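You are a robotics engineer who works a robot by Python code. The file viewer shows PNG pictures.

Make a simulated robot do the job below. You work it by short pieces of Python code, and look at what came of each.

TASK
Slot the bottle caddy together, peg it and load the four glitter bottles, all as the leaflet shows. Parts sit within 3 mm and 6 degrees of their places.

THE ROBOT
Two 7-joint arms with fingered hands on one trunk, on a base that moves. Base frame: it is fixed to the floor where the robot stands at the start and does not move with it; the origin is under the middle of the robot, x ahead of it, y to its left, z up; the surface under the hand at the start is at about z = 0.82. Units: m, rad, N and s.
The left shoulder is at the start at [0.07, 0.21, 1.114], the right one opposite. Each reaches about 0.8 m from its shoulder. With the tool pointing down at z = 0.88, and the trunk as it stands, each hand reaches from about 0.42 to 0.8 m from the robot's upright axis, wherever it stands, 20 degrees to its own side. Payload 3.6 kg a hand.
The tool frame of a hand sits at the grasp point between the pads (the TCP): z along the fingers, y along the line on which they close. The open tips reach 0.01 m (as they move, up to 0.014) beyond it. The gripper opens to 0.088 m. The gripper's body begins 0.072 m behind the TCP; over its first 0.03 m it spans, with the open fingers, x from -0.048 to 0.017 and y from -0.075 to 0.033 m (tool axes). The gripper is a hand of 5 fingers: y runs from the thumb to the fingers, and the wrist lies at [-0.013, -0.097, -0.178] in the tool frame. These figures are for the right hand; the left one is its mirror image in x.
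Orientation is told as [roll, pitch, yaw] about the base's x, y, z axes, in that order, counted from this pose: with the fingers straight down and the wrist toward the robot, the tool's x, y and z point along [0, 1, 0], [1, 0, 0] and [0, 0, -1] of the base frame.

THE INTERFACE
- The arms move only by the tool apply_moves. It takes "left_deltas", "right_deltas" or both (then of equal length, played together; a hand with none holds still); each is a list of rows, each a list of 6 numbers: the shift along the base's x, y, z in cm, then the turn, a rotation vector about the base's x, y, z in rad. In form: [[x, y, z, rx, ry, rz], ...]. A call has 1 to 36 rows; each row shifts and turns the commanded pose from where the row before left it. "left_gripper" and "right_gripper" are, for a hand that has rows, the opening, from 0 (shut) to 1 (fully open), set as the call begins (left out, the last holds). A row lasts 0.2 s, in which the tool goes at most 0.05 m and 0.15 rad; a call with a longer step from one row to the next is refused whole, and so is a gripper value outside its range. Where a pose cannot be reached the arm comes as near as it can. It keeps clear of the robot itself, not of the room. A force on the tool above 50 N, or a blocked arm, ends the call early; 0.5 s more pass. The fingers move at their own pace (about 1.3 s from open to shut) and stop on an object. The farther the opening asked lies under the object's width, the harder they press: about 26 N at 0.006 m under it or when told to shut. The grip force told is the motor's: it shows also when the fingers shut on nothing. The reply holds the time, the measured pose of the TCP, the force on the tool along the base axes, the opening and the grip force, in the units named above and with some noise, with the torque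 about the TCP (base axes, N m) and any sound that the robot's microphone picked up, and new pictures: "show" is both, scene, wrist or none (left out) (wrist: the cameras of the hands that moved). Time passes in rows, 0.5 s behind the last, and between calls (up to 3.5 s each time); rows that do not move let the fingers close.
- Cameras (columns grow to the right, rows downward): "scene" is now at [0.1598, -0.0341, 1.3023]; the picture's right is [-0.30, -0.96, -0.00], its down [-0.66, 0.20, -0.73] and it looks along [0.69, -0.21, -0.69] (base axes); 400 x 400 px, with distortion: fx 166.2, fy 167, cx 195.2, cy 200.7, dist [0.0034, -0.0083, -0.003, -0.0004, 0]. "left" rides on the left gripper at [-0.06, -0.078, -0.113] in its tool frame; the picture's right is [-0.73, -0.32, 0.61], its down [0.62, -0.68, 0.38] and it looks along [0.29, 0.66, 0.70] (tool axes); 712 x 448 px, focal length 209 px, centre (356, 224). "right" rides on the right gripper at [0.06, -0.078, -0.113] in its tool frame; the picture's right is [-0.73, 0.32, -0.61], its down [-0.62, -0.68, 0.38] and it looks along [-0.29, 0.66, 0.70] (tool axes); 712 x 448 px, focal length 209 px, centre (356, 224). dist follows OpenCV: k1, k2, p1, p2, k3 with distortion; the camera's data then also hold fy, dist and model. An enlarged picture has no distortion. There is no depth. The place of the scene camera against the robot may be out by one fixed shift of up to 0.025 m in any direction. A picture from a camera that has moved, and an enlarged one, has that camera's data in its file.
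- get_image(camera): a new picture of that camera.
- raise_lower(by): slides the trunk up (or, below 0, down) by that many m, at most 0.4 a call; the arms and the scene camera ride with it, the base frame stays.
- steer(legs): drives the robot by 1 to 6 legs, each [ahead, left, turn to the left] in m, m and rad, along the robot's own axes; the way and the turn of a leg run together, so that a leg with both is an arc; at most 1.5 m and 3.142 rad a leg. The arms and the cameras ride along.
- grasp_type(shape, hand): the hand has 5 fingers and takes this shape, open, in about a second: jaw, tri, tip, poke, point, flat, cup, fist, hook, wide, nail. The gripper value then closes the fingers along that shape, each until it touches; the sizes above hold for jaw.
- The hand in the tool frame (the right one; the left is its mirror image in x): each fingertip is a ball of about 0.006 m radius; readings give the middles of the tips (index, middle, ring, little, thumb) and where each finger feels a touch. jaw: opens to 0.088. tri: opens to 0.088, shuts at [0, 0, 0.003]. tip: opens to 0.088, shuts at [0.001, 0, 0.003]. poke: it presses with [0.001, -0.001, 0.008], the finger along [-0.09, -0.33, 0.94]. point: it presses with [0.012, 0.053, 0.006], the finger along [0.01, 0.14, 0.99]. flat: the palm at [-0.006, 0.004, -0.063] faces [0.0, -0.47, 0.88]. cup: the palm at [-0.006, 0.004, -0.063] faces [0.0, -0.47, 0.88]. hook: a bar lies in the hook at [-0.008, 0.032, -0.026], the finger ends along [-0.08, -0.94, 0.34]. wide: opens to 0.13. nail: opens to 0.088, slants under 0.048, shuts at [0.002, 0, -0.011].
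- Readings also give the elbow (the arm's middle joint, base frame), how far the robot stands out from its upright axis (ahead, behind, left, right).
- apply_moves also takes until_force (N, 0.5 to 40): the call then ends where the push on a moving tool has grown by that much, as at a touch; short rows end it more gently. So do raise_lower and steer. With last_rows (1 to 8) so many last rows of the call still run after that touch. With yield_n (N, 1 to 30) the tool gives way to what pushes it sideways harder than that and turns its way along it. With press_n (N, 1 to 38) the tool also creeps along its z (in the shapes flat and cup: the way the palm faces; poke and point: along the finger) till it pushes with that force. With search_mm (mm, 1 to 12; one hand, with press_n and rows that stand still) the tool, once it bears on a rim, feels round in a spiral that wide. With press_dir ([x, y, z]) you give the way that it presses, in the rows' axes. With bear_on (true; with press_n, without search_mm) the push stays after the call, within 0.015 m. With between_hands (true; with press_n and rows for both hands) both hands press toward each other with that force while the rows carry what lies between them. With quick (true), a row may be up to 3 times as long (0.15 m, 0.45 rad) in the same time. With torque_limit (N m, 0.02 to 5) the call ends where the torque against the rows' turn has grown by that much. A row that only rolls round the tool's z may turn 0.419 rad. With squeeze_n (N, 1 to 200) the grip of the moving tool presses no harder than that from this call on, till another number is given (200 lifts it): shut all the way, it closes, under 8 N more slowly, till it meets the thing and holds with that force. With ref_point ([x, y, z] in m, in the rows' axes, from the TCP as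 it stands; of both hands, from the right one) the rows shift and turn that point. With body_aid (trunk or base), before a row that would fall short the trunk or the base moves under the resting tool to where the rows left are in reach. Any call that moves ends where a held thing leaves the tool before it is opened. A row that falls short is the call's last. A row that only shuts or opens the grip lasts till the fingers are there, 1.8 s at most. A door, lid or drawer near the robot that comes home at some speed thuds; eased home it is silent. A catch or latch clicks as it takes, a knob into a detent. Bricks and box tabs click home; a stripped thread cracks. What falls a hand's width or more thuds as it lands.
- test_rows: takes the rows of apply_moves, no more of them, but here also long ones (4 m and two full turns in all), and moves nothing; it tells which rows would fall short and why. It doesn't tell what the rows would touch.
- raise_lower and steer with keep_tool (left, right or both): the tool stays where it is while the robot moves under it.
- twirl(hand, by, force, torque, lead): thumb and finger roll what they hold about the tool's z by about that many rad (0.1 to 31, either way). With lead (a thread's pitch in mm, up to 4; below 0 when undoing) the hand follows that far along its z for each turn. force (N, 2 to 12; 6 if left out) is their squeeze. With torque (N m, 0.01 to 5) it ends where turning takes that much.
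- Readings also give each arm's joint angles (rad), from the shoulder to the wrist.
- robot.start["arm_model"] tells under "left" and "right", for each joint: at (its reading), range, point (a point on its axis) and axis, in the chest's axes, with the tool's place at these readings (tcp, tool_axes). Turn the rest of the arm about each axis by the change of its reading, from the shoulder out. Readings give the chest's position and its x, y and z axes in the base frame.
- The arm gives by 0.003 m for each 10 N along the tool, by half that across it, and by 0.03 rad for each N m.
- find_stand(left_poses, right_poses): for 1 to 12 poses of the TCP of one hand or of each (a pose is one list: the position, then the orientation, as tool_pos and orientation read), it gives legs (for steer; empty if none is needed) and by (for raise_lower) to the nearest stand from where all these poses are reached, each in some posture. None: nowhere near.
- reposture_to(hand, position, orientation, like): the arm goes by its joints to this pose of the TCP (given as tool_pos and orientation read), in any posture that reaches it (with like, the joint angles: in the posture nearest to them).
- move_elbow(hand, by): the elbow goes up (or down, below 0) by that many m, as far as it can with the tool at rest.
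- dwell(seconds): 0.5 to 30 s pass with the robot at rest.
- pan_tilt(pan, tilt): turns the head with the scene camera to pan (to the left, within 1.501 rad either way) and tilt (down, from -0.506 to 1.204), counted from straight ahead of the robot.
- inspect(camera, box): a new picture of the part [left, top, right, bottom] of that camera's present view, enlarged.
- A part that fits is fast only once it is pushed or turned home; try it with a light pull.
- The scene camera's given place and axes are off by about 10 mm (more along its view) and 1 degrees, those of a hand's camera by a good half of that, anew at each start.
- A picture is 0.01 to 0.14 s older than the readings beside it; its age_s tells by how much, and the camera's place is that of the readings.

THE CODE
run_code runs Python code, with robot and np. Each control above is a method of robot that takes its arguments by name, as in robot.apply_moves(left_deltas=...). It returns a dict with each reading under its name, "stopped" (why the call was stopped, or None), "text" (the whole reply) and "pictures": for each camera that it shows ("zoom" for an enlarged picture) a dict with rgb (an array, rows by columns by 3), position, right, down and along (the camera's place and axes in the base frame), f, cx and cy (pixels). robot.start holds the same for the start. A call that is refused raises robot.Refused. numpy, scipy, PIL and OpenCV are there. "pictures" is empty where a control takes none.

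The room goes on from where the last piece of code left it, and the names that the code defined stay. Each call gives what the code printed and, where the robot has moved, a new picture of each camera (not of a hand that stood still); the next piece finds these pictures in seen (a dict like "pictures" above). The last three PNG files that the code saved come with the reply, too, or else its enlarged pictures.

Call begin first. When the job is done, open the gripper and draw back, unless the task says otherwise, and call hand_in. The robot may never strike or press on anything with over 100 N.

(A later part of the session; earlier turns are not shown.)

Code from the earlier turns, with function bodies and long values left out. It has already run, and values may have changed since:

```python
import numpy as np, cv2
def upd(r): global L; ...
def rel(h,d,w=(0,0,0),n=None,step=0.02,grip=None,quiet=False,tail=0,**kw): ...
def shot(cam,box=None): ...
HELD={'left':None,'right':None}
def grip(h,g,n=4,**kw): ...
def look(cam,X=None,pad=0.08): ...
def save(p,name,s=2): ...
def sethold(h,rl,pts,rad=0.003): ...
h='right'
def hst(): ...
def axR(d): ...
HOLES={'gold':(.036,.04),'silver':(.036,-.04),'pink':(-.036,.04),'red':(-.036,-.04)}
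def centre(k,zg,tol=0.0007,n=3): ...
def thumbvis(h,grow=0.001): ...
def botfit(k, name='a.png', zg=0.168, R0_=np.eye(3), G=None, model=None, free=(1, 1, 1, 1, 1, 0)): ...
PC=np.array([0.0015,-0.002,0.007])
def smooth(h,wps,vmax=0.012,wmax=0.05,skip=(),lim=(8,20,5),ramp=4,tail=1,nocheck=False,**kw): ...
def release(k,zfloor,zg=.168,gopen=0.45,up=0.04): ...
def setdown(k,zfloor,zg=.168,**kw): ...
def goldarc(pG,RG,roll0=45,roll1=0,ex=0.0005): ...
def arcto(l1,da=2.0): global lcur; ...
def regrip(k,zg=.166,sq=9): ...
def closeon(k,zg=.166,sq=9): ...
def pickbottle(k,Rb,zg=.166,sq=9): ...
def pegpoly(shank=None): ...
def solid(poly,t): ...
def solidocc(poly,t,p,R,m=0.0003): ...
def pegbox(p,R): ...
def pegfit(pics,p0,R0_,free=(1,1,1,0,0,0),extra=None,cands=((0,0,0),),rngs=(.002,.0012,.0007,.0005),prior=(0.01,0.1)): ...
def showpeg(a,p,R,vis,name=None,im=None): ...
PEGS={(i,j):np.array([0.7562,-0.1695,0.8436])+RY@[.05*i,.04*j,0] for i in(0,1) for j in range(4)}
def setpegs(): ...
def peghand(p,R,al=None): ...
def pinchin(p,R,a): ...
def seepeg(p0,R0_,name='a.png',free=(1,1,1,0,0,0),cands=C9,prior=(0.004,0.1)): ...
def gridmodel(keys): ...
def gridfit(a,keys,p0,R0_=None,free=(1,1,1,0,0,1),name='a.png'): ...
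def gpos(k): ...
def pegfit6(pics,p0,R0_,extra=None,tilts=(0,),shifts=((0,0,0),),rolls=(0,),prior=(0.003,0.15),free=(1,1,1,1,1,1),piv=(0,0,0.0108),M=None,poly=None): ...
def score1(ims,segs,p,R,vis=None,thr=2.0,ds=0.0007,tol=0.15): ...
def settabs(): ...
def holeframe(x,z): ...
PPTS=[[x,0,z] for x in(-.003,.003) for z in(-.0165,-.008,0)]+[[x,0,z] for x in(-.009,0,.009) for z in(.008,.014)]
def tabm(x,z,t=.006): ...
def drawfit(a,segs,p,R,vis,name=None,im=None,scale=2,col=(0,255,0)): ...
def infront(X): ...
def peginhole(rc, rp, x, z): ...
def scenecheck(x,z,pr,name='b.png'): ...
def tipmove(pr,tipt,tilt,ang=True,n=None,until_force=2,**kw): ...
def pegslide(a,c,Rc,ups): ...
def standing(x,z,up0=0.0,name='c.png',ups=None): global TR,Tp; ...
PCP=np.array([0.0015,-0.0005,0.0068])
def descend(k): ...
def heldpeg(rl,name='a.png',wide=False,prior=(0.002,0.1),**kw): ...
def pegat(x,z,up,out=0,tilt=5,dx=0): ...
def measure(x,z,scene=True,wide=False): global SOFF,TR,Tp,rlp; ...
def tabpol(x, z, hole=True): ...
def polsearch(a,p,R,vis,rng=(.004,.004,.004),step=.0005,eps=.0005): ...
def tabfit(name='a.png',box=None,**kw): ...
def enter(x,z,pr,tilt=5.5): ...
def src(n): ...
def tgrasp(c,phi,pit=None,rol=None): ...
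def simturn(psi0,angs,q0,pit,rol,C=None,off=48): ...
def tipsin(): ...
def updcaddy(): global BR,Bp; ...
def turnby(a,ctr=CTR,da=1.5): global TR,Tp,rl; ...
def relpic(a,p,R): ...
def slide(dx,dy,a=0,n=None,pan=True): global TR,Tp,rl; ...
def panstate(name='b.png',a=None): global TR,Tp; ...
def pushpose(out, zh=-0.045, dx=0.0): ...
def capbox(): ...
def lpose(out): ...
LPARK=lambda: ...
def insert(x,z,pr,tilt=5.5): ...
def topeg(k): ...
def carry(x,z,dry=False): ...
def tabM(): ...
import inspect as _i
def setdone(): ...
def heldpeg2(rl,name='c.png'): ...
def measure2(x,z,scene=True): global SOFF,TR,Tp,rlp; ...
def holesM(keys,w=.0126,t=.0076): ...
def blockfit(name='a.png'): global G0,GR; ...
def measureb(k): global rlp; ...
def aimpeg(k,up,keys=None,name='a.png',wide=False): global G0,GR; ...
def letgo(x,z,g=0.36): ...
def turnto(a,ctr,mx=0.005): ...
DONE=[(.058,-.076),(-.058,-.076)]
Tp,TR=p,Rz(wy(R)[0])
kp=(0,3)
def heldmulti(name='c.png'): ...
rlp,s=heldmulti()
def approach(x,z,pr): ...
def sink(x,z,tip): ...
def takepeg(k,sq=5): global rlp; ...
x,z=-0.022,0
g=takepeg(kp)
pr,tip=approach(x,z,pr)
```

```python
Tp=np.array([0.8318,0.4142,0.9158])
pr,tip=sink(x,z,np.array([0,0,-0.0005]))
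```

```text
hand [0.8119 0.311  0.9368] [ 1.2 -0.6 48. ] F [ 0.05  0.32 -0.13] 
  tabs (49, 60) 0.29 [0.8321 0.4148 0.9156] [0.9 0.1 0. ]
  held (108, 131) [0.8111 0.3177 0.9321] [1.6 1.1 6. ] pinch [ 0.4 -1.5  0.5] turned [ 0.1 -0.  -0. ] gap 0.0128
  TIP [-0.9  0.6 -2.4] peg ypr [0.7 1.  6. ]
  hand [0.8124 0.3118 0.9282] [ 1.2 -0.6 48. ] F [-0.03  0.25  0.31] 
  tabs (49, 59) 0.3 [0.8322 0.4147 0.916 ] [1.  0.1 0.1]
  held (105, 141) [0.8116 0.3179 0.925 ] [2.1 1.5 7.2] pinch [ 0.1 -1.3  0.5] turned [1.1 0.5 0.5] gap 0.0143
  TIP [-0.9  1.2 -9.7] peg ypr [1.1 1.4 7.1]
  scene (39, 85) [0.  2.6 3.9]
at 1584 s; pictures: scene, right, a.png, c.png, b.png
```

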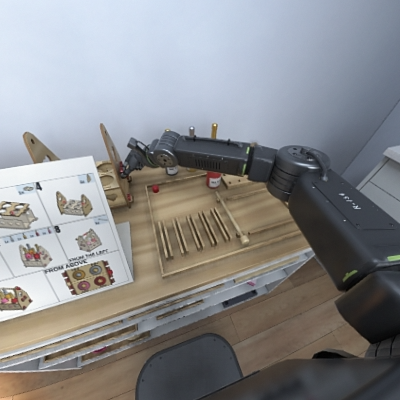

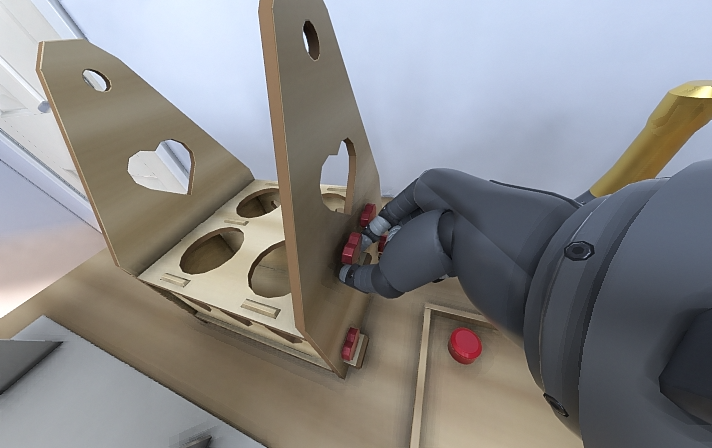

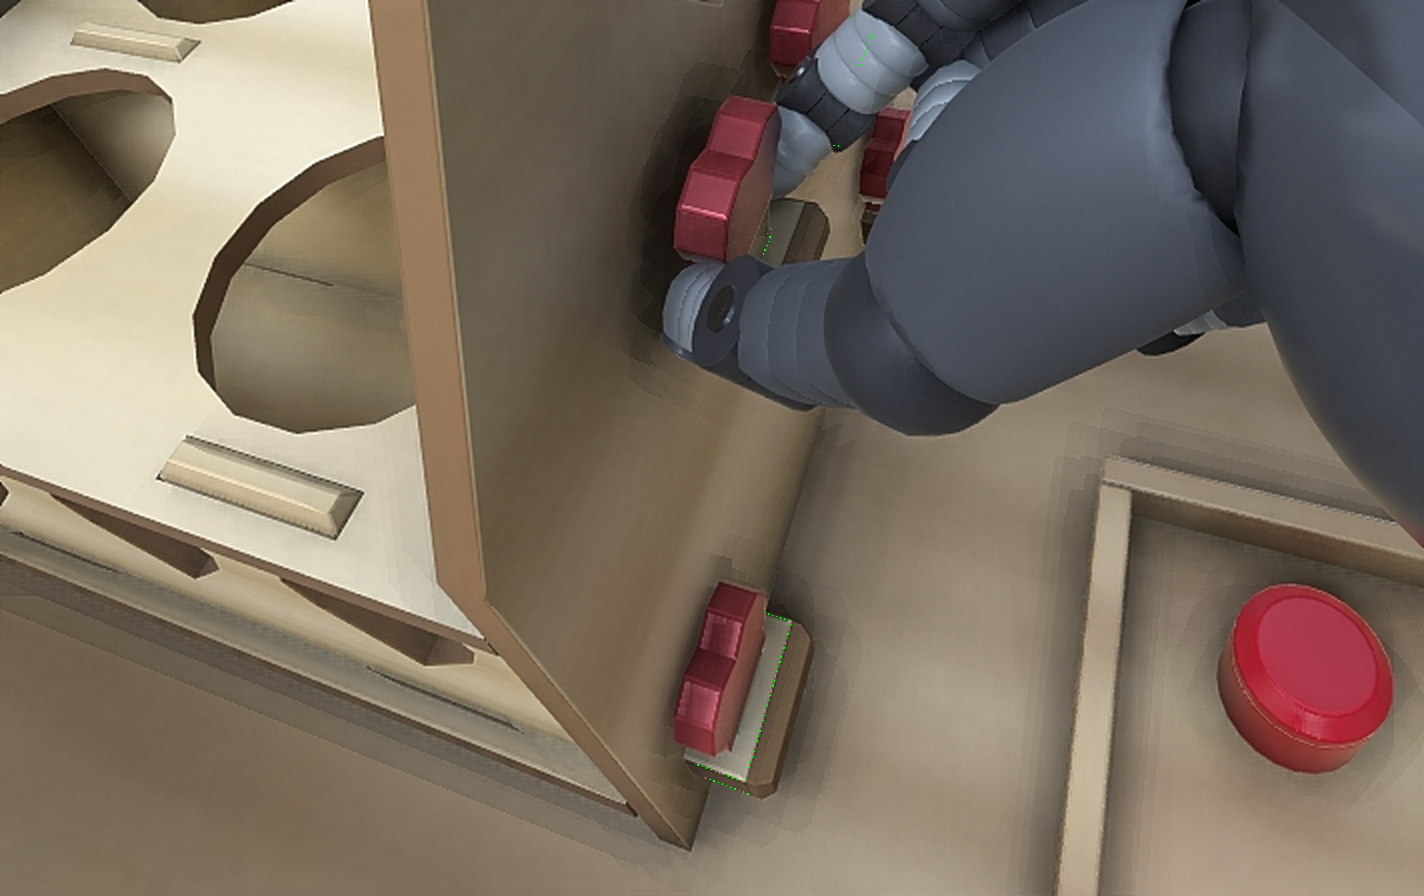

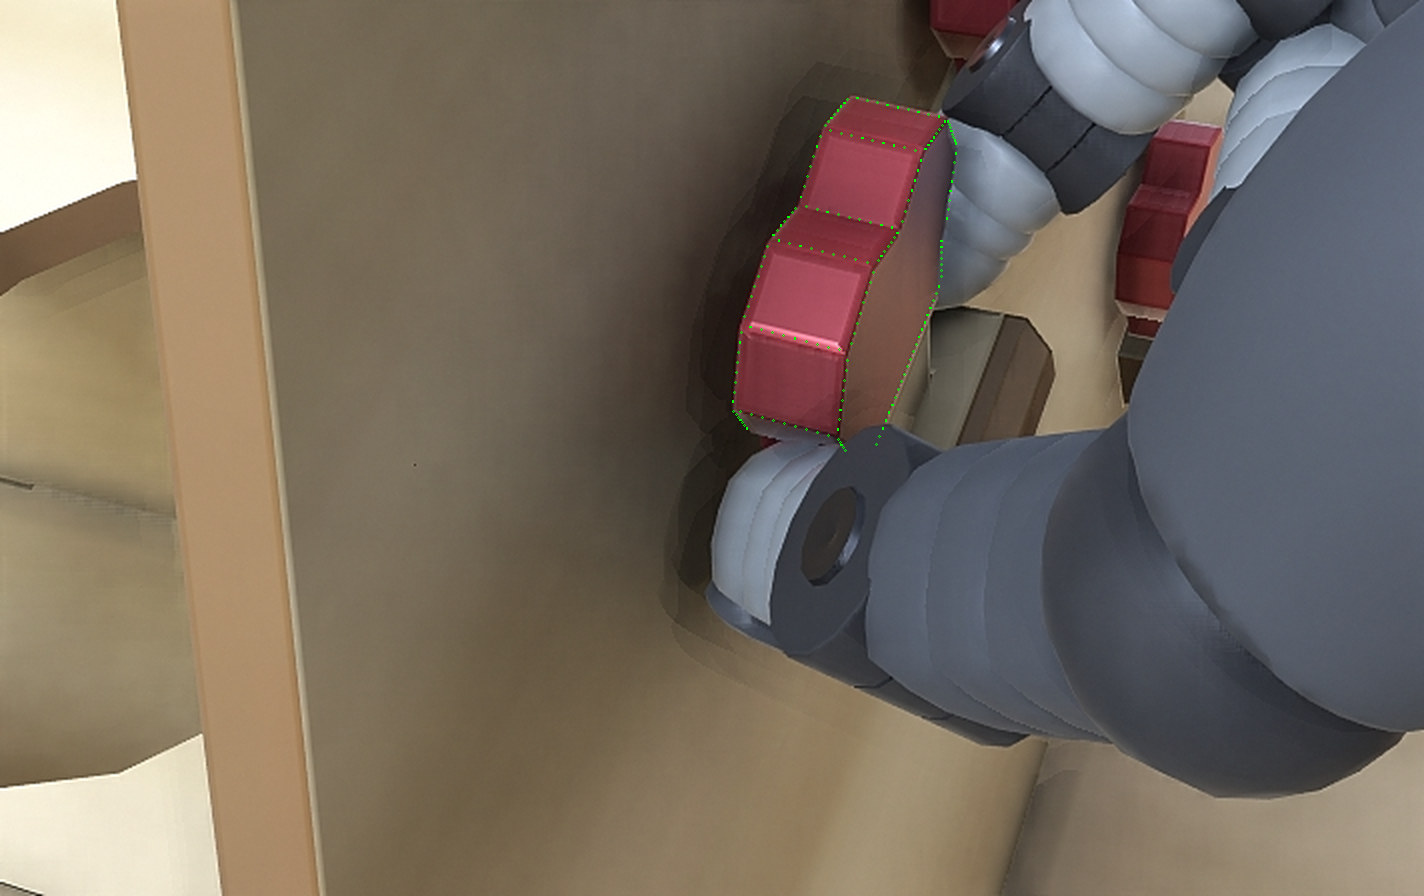

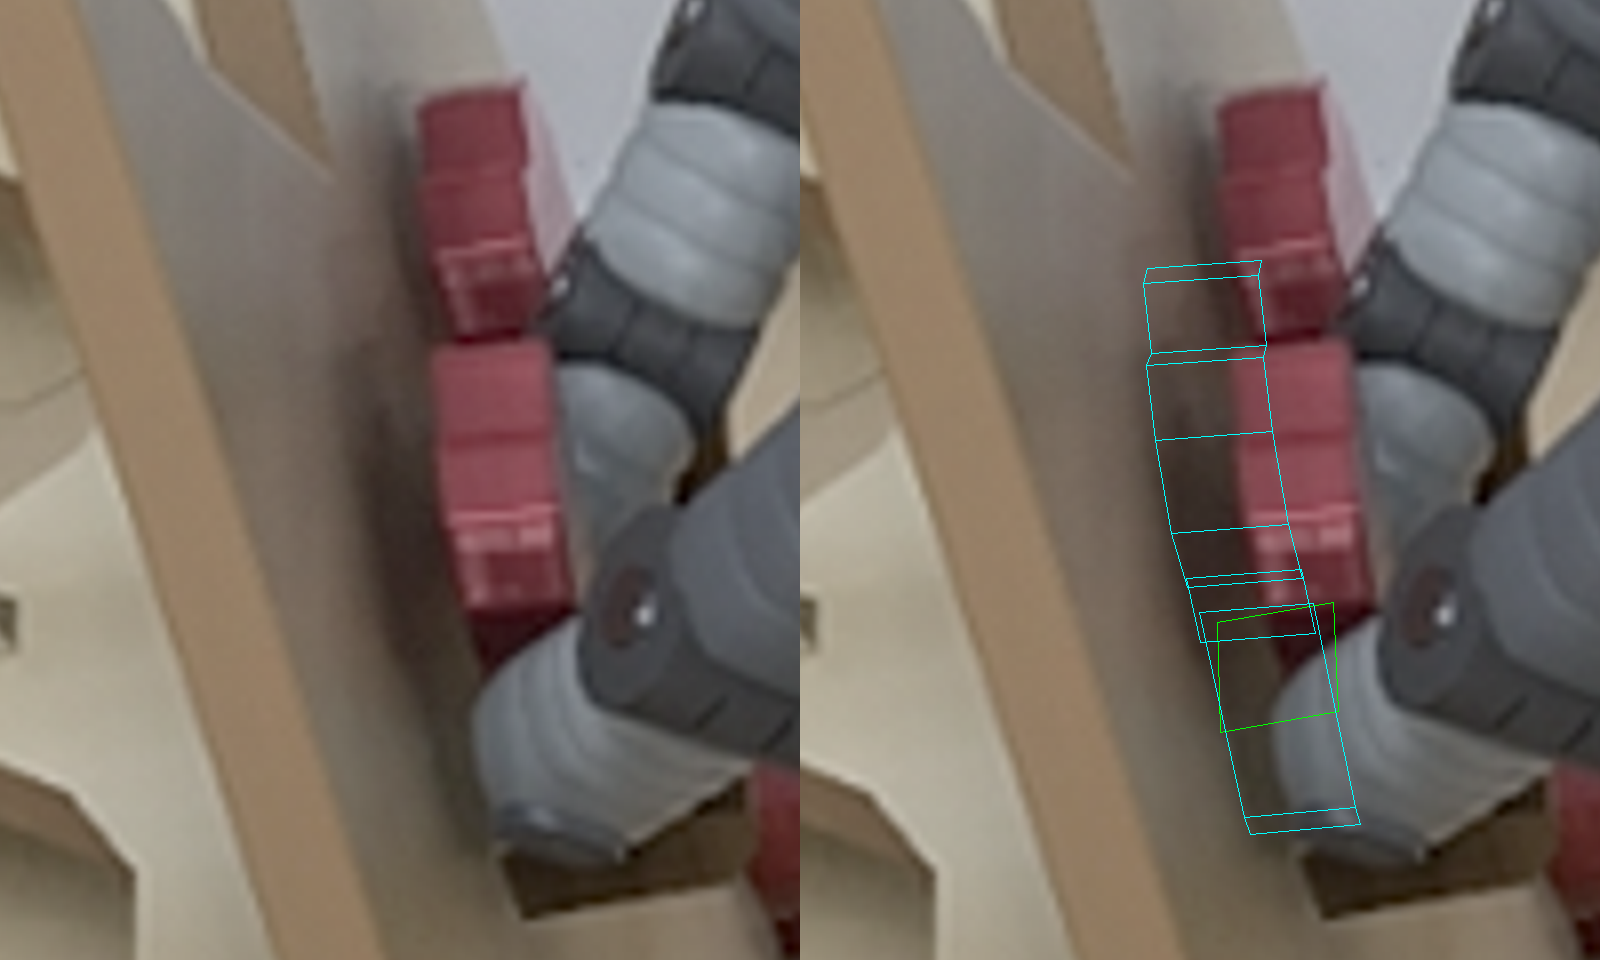

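```python
grip(h,0.34,n=4,quiet=True); HELD[h]=None; hst()
rel(h,TR@[0,-0.009,0.006],n=3,until_force=2.5,quiet=True); hst()
rel(h,TR@[-0.004,-0.022,0.022],n=3,tail=3,until_force=2.5,quiet=True); hst()
DONE.append((x,z)); setdone()
pr=standing(x,z,0.002,ups=np.arange(0,.0101,.002))
b=look('scene',np.array([Tp+TR@[x_,y_,z_] for x_ in(-.08,.08) for y_ in(-.12,-.085) for z_ in(-.098,.03)]),pad=0.0); save(b,'b.png',2.5)
```

```text
hand [0.8124 0.3117 0.9281] [ 1.2 -0.6 48. ] F [0.03 0.16 0.01] 
  hand [0.8116 0.3024 0.9338] [ 1.3 -0.6 48.1] F [-0.55 -0.24  0.5 ] 
  hand [0.81   0.2796 0.9568] [ 1.3 -0.7 48. ] F [-0.18  0.2   0.15] 
  tabs (121, 137) 0.39 [0.8322 0.4151 0.9163] [ 1.  -0.  -0.2]
  standing (101, 154) [ 0.3 -0.7  0.5] [-0.4 -1.5  0.6]
at 1589 s; pictures: scene, right, a.png, c.png, b.png
```

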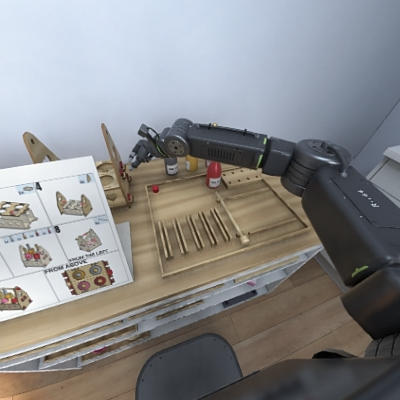

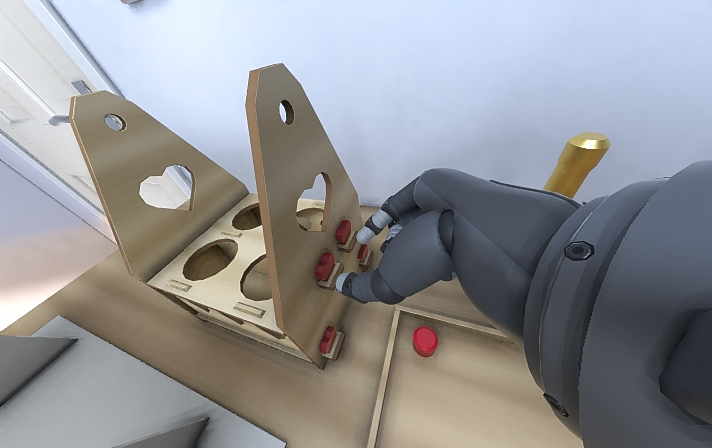

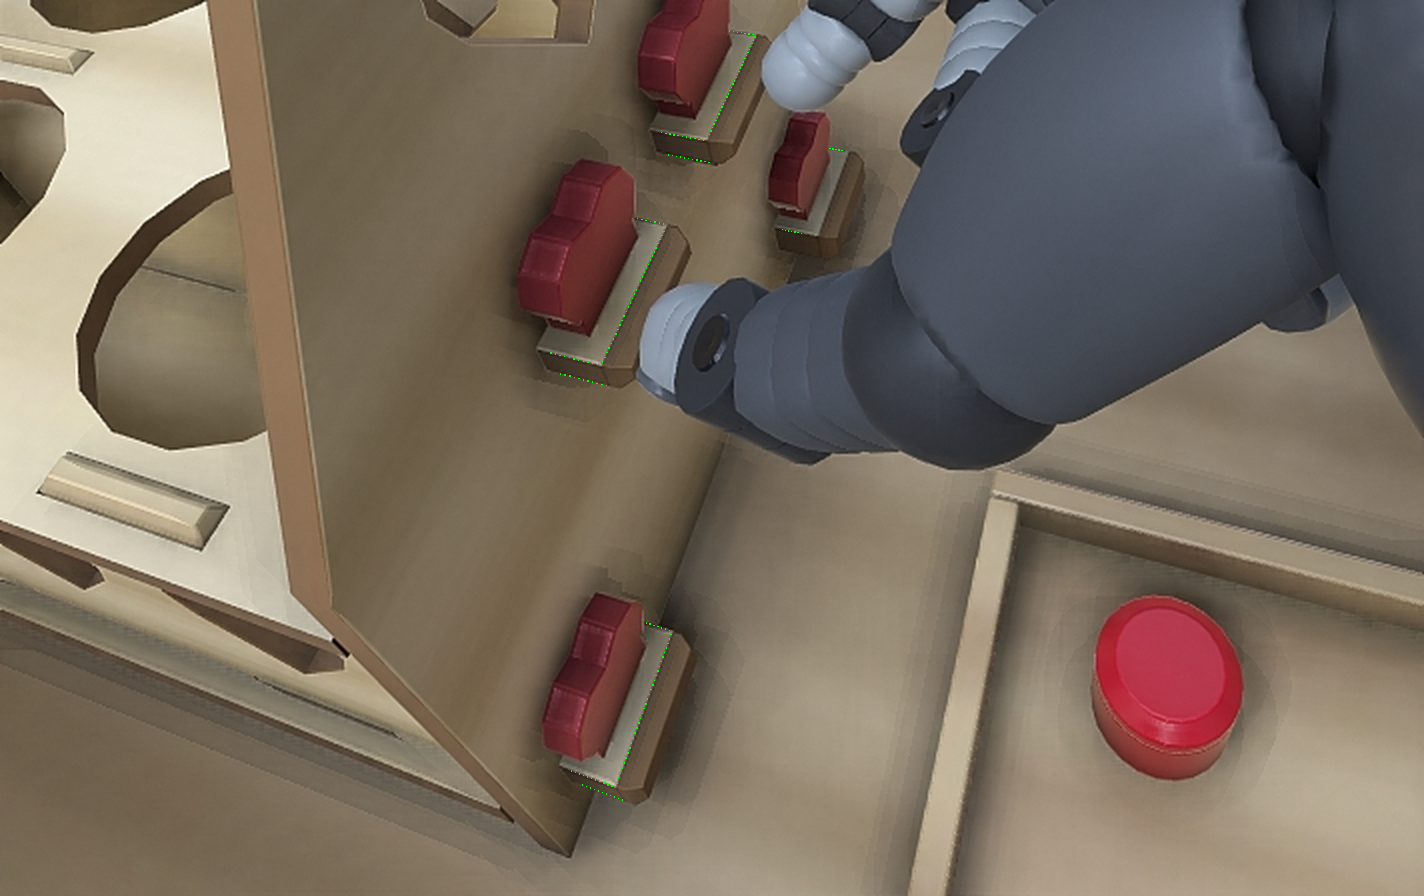

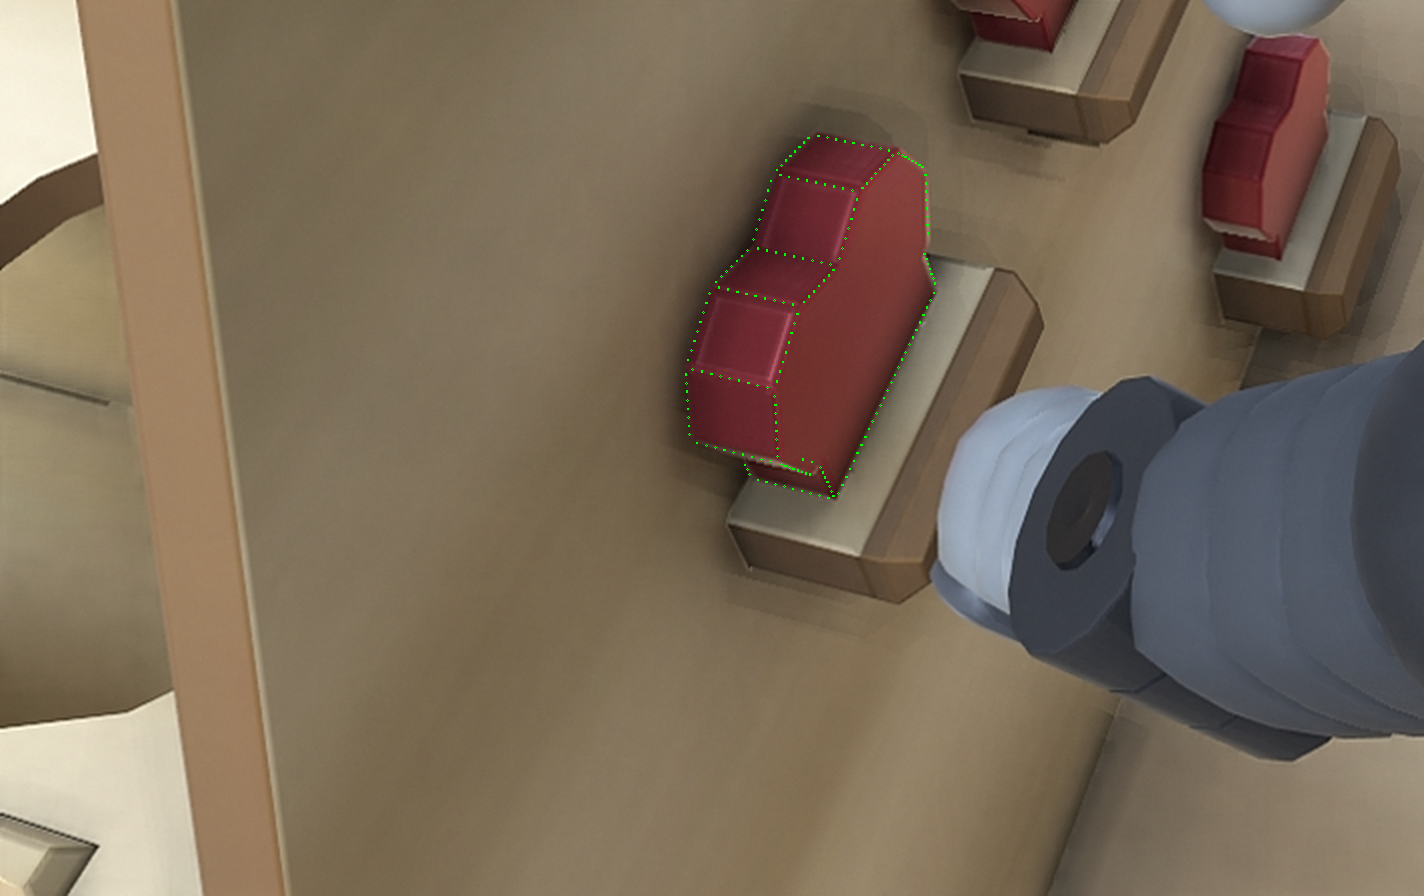

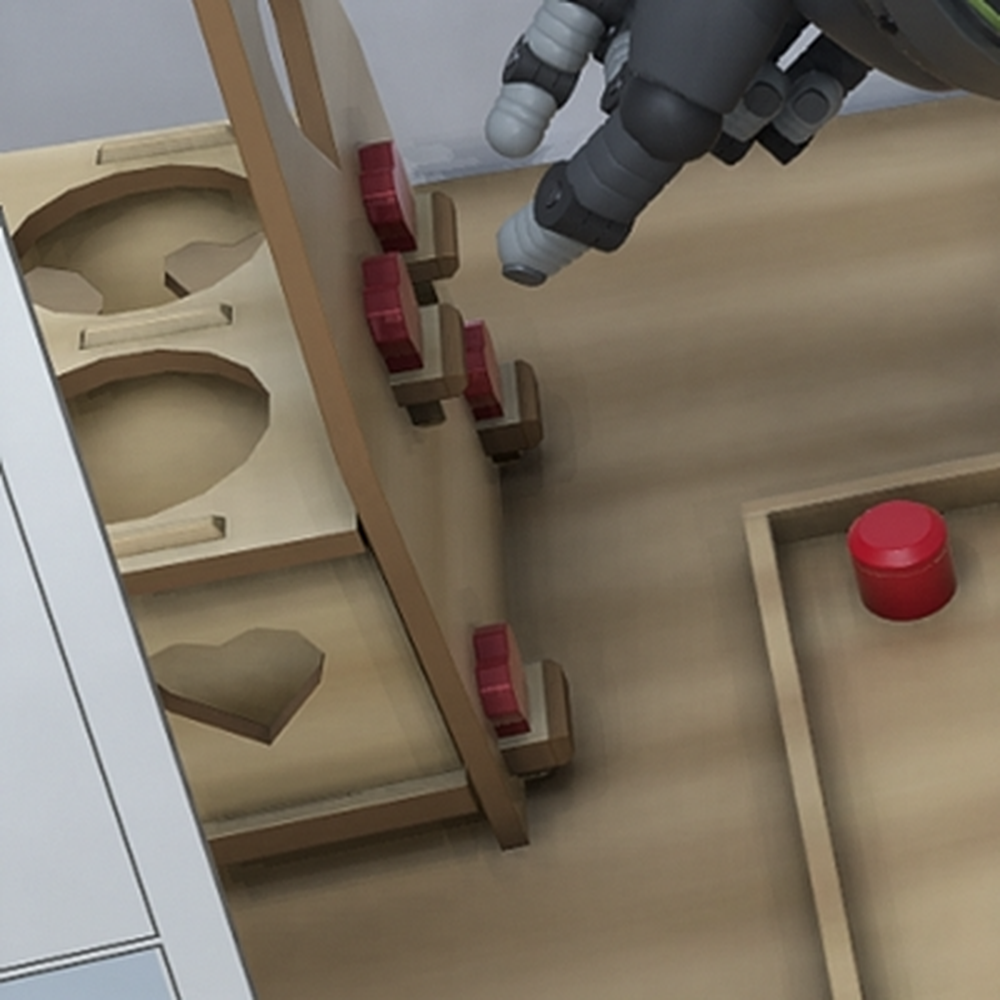

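```python
z1=shot('scene',[48,255,120,305]); save(z1,'a.png',3)
z2=shot('scene',[0,228,60,285]); save(z2,'b.png',3)
z3=shot('scene',[55,215,112,265]); save(z3,'c.png',3)
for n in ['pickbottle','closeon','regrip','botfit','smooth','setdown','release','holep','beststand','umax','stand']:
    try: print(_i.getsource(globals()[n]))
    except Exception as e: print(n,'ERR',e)
print(HOLES,PC)
```

```text
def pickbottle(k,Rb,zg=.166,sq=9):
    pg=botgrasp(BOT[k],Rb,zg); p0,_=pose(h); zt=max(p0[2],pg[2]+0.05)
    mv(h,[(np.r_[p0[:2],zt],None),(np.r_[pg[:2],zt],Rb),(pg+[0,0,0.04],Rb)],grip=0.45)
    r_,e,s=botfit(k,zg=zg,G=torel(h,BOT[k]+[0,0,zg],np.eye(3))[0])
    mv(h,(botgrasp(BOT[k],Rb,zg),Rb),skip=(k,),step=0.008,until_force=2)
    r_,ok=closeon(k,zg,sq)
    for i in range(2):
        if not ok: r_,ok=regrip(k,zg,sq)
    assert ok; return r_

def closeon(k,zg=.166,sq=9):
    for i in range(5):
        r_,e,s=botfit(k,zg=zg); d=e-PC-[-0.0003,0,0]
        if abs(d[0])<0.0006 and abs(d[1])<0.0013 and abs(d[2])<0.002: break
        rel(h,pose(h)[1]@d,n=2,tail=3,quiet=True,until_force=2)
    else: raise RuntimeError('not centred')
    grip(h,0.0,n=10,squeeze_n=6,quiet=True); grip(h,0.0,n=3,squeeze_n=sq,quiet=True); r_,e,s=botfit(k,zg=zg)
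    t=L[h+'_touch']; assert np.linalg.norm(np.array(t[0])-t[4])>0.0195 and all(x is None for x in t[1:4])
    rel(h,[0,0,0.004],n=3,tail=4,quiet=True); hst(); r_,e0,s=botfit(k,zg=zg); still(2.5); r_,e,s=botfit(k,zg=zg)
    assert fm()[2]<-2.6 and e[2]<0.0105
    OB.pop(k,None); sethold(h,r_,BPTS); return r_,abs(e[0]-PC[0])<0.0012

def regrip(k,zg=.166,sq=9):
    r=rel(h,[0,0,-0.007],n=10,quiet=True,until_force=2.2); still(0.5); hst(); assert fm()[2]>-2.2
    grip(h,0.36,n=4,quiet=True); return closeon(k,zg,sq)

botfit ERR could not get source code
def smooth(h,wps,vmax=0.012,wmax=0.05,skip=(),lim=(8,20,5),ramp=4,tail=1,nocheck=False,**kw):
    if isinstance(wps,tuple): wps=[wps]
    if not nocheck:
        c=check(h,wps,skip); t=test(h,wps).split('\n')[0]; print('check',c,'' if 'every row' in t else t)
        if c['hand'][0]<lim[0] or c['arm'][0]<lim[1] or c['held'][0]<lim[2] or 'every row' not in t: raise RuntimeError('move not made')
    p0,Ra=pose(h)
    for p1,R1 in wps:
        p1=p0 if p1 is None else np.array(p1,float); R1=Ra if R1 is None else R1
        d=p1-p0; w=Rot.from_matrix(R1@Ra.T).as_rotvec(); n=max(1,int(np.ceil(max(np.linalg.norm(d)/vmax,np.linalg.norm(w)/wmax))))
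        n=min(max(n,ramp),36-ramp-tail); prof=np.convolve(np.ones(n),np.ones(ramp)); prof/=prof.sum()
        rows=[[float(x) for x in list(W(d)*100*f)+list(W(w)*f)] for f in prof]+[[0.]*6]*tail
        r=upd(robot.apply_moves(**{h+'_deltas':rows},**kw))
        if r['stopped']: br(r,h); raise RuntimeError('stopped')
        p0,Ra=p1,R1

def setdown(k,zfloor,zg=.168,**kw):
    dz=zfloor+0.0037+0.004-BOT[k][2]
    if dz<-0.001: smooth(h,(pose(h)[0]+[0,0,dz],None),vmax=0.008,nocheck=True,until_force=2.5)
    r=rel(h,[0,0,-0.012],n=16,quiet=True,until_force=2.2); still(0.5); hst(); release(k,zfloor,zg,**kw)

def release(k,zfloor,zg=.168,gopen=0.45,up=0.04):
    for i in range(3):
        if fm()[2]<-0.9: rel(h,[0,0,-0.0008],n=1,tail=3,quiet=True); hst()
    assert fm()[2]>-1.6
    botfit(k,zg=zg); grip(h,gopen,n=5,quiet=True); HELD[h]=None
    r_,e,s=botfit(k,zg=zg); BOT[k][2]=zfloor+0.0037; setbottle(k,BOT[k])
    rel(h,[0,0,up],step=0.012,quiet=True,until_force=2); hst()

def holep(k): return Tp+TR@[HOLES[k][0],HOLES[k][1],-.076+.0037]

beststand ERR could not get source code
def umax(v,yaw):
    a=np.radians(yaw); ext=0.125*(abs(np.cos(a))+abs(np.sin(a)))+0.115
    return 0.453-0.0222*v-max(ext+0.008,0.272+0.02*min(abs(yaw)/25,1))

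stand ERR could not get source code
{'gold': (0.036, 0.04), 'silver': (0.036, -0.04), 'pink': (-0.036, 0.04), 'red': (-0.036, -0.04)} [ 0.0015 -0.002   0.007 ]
at 1589 s; pictures: a.png, b.png, c.png
```

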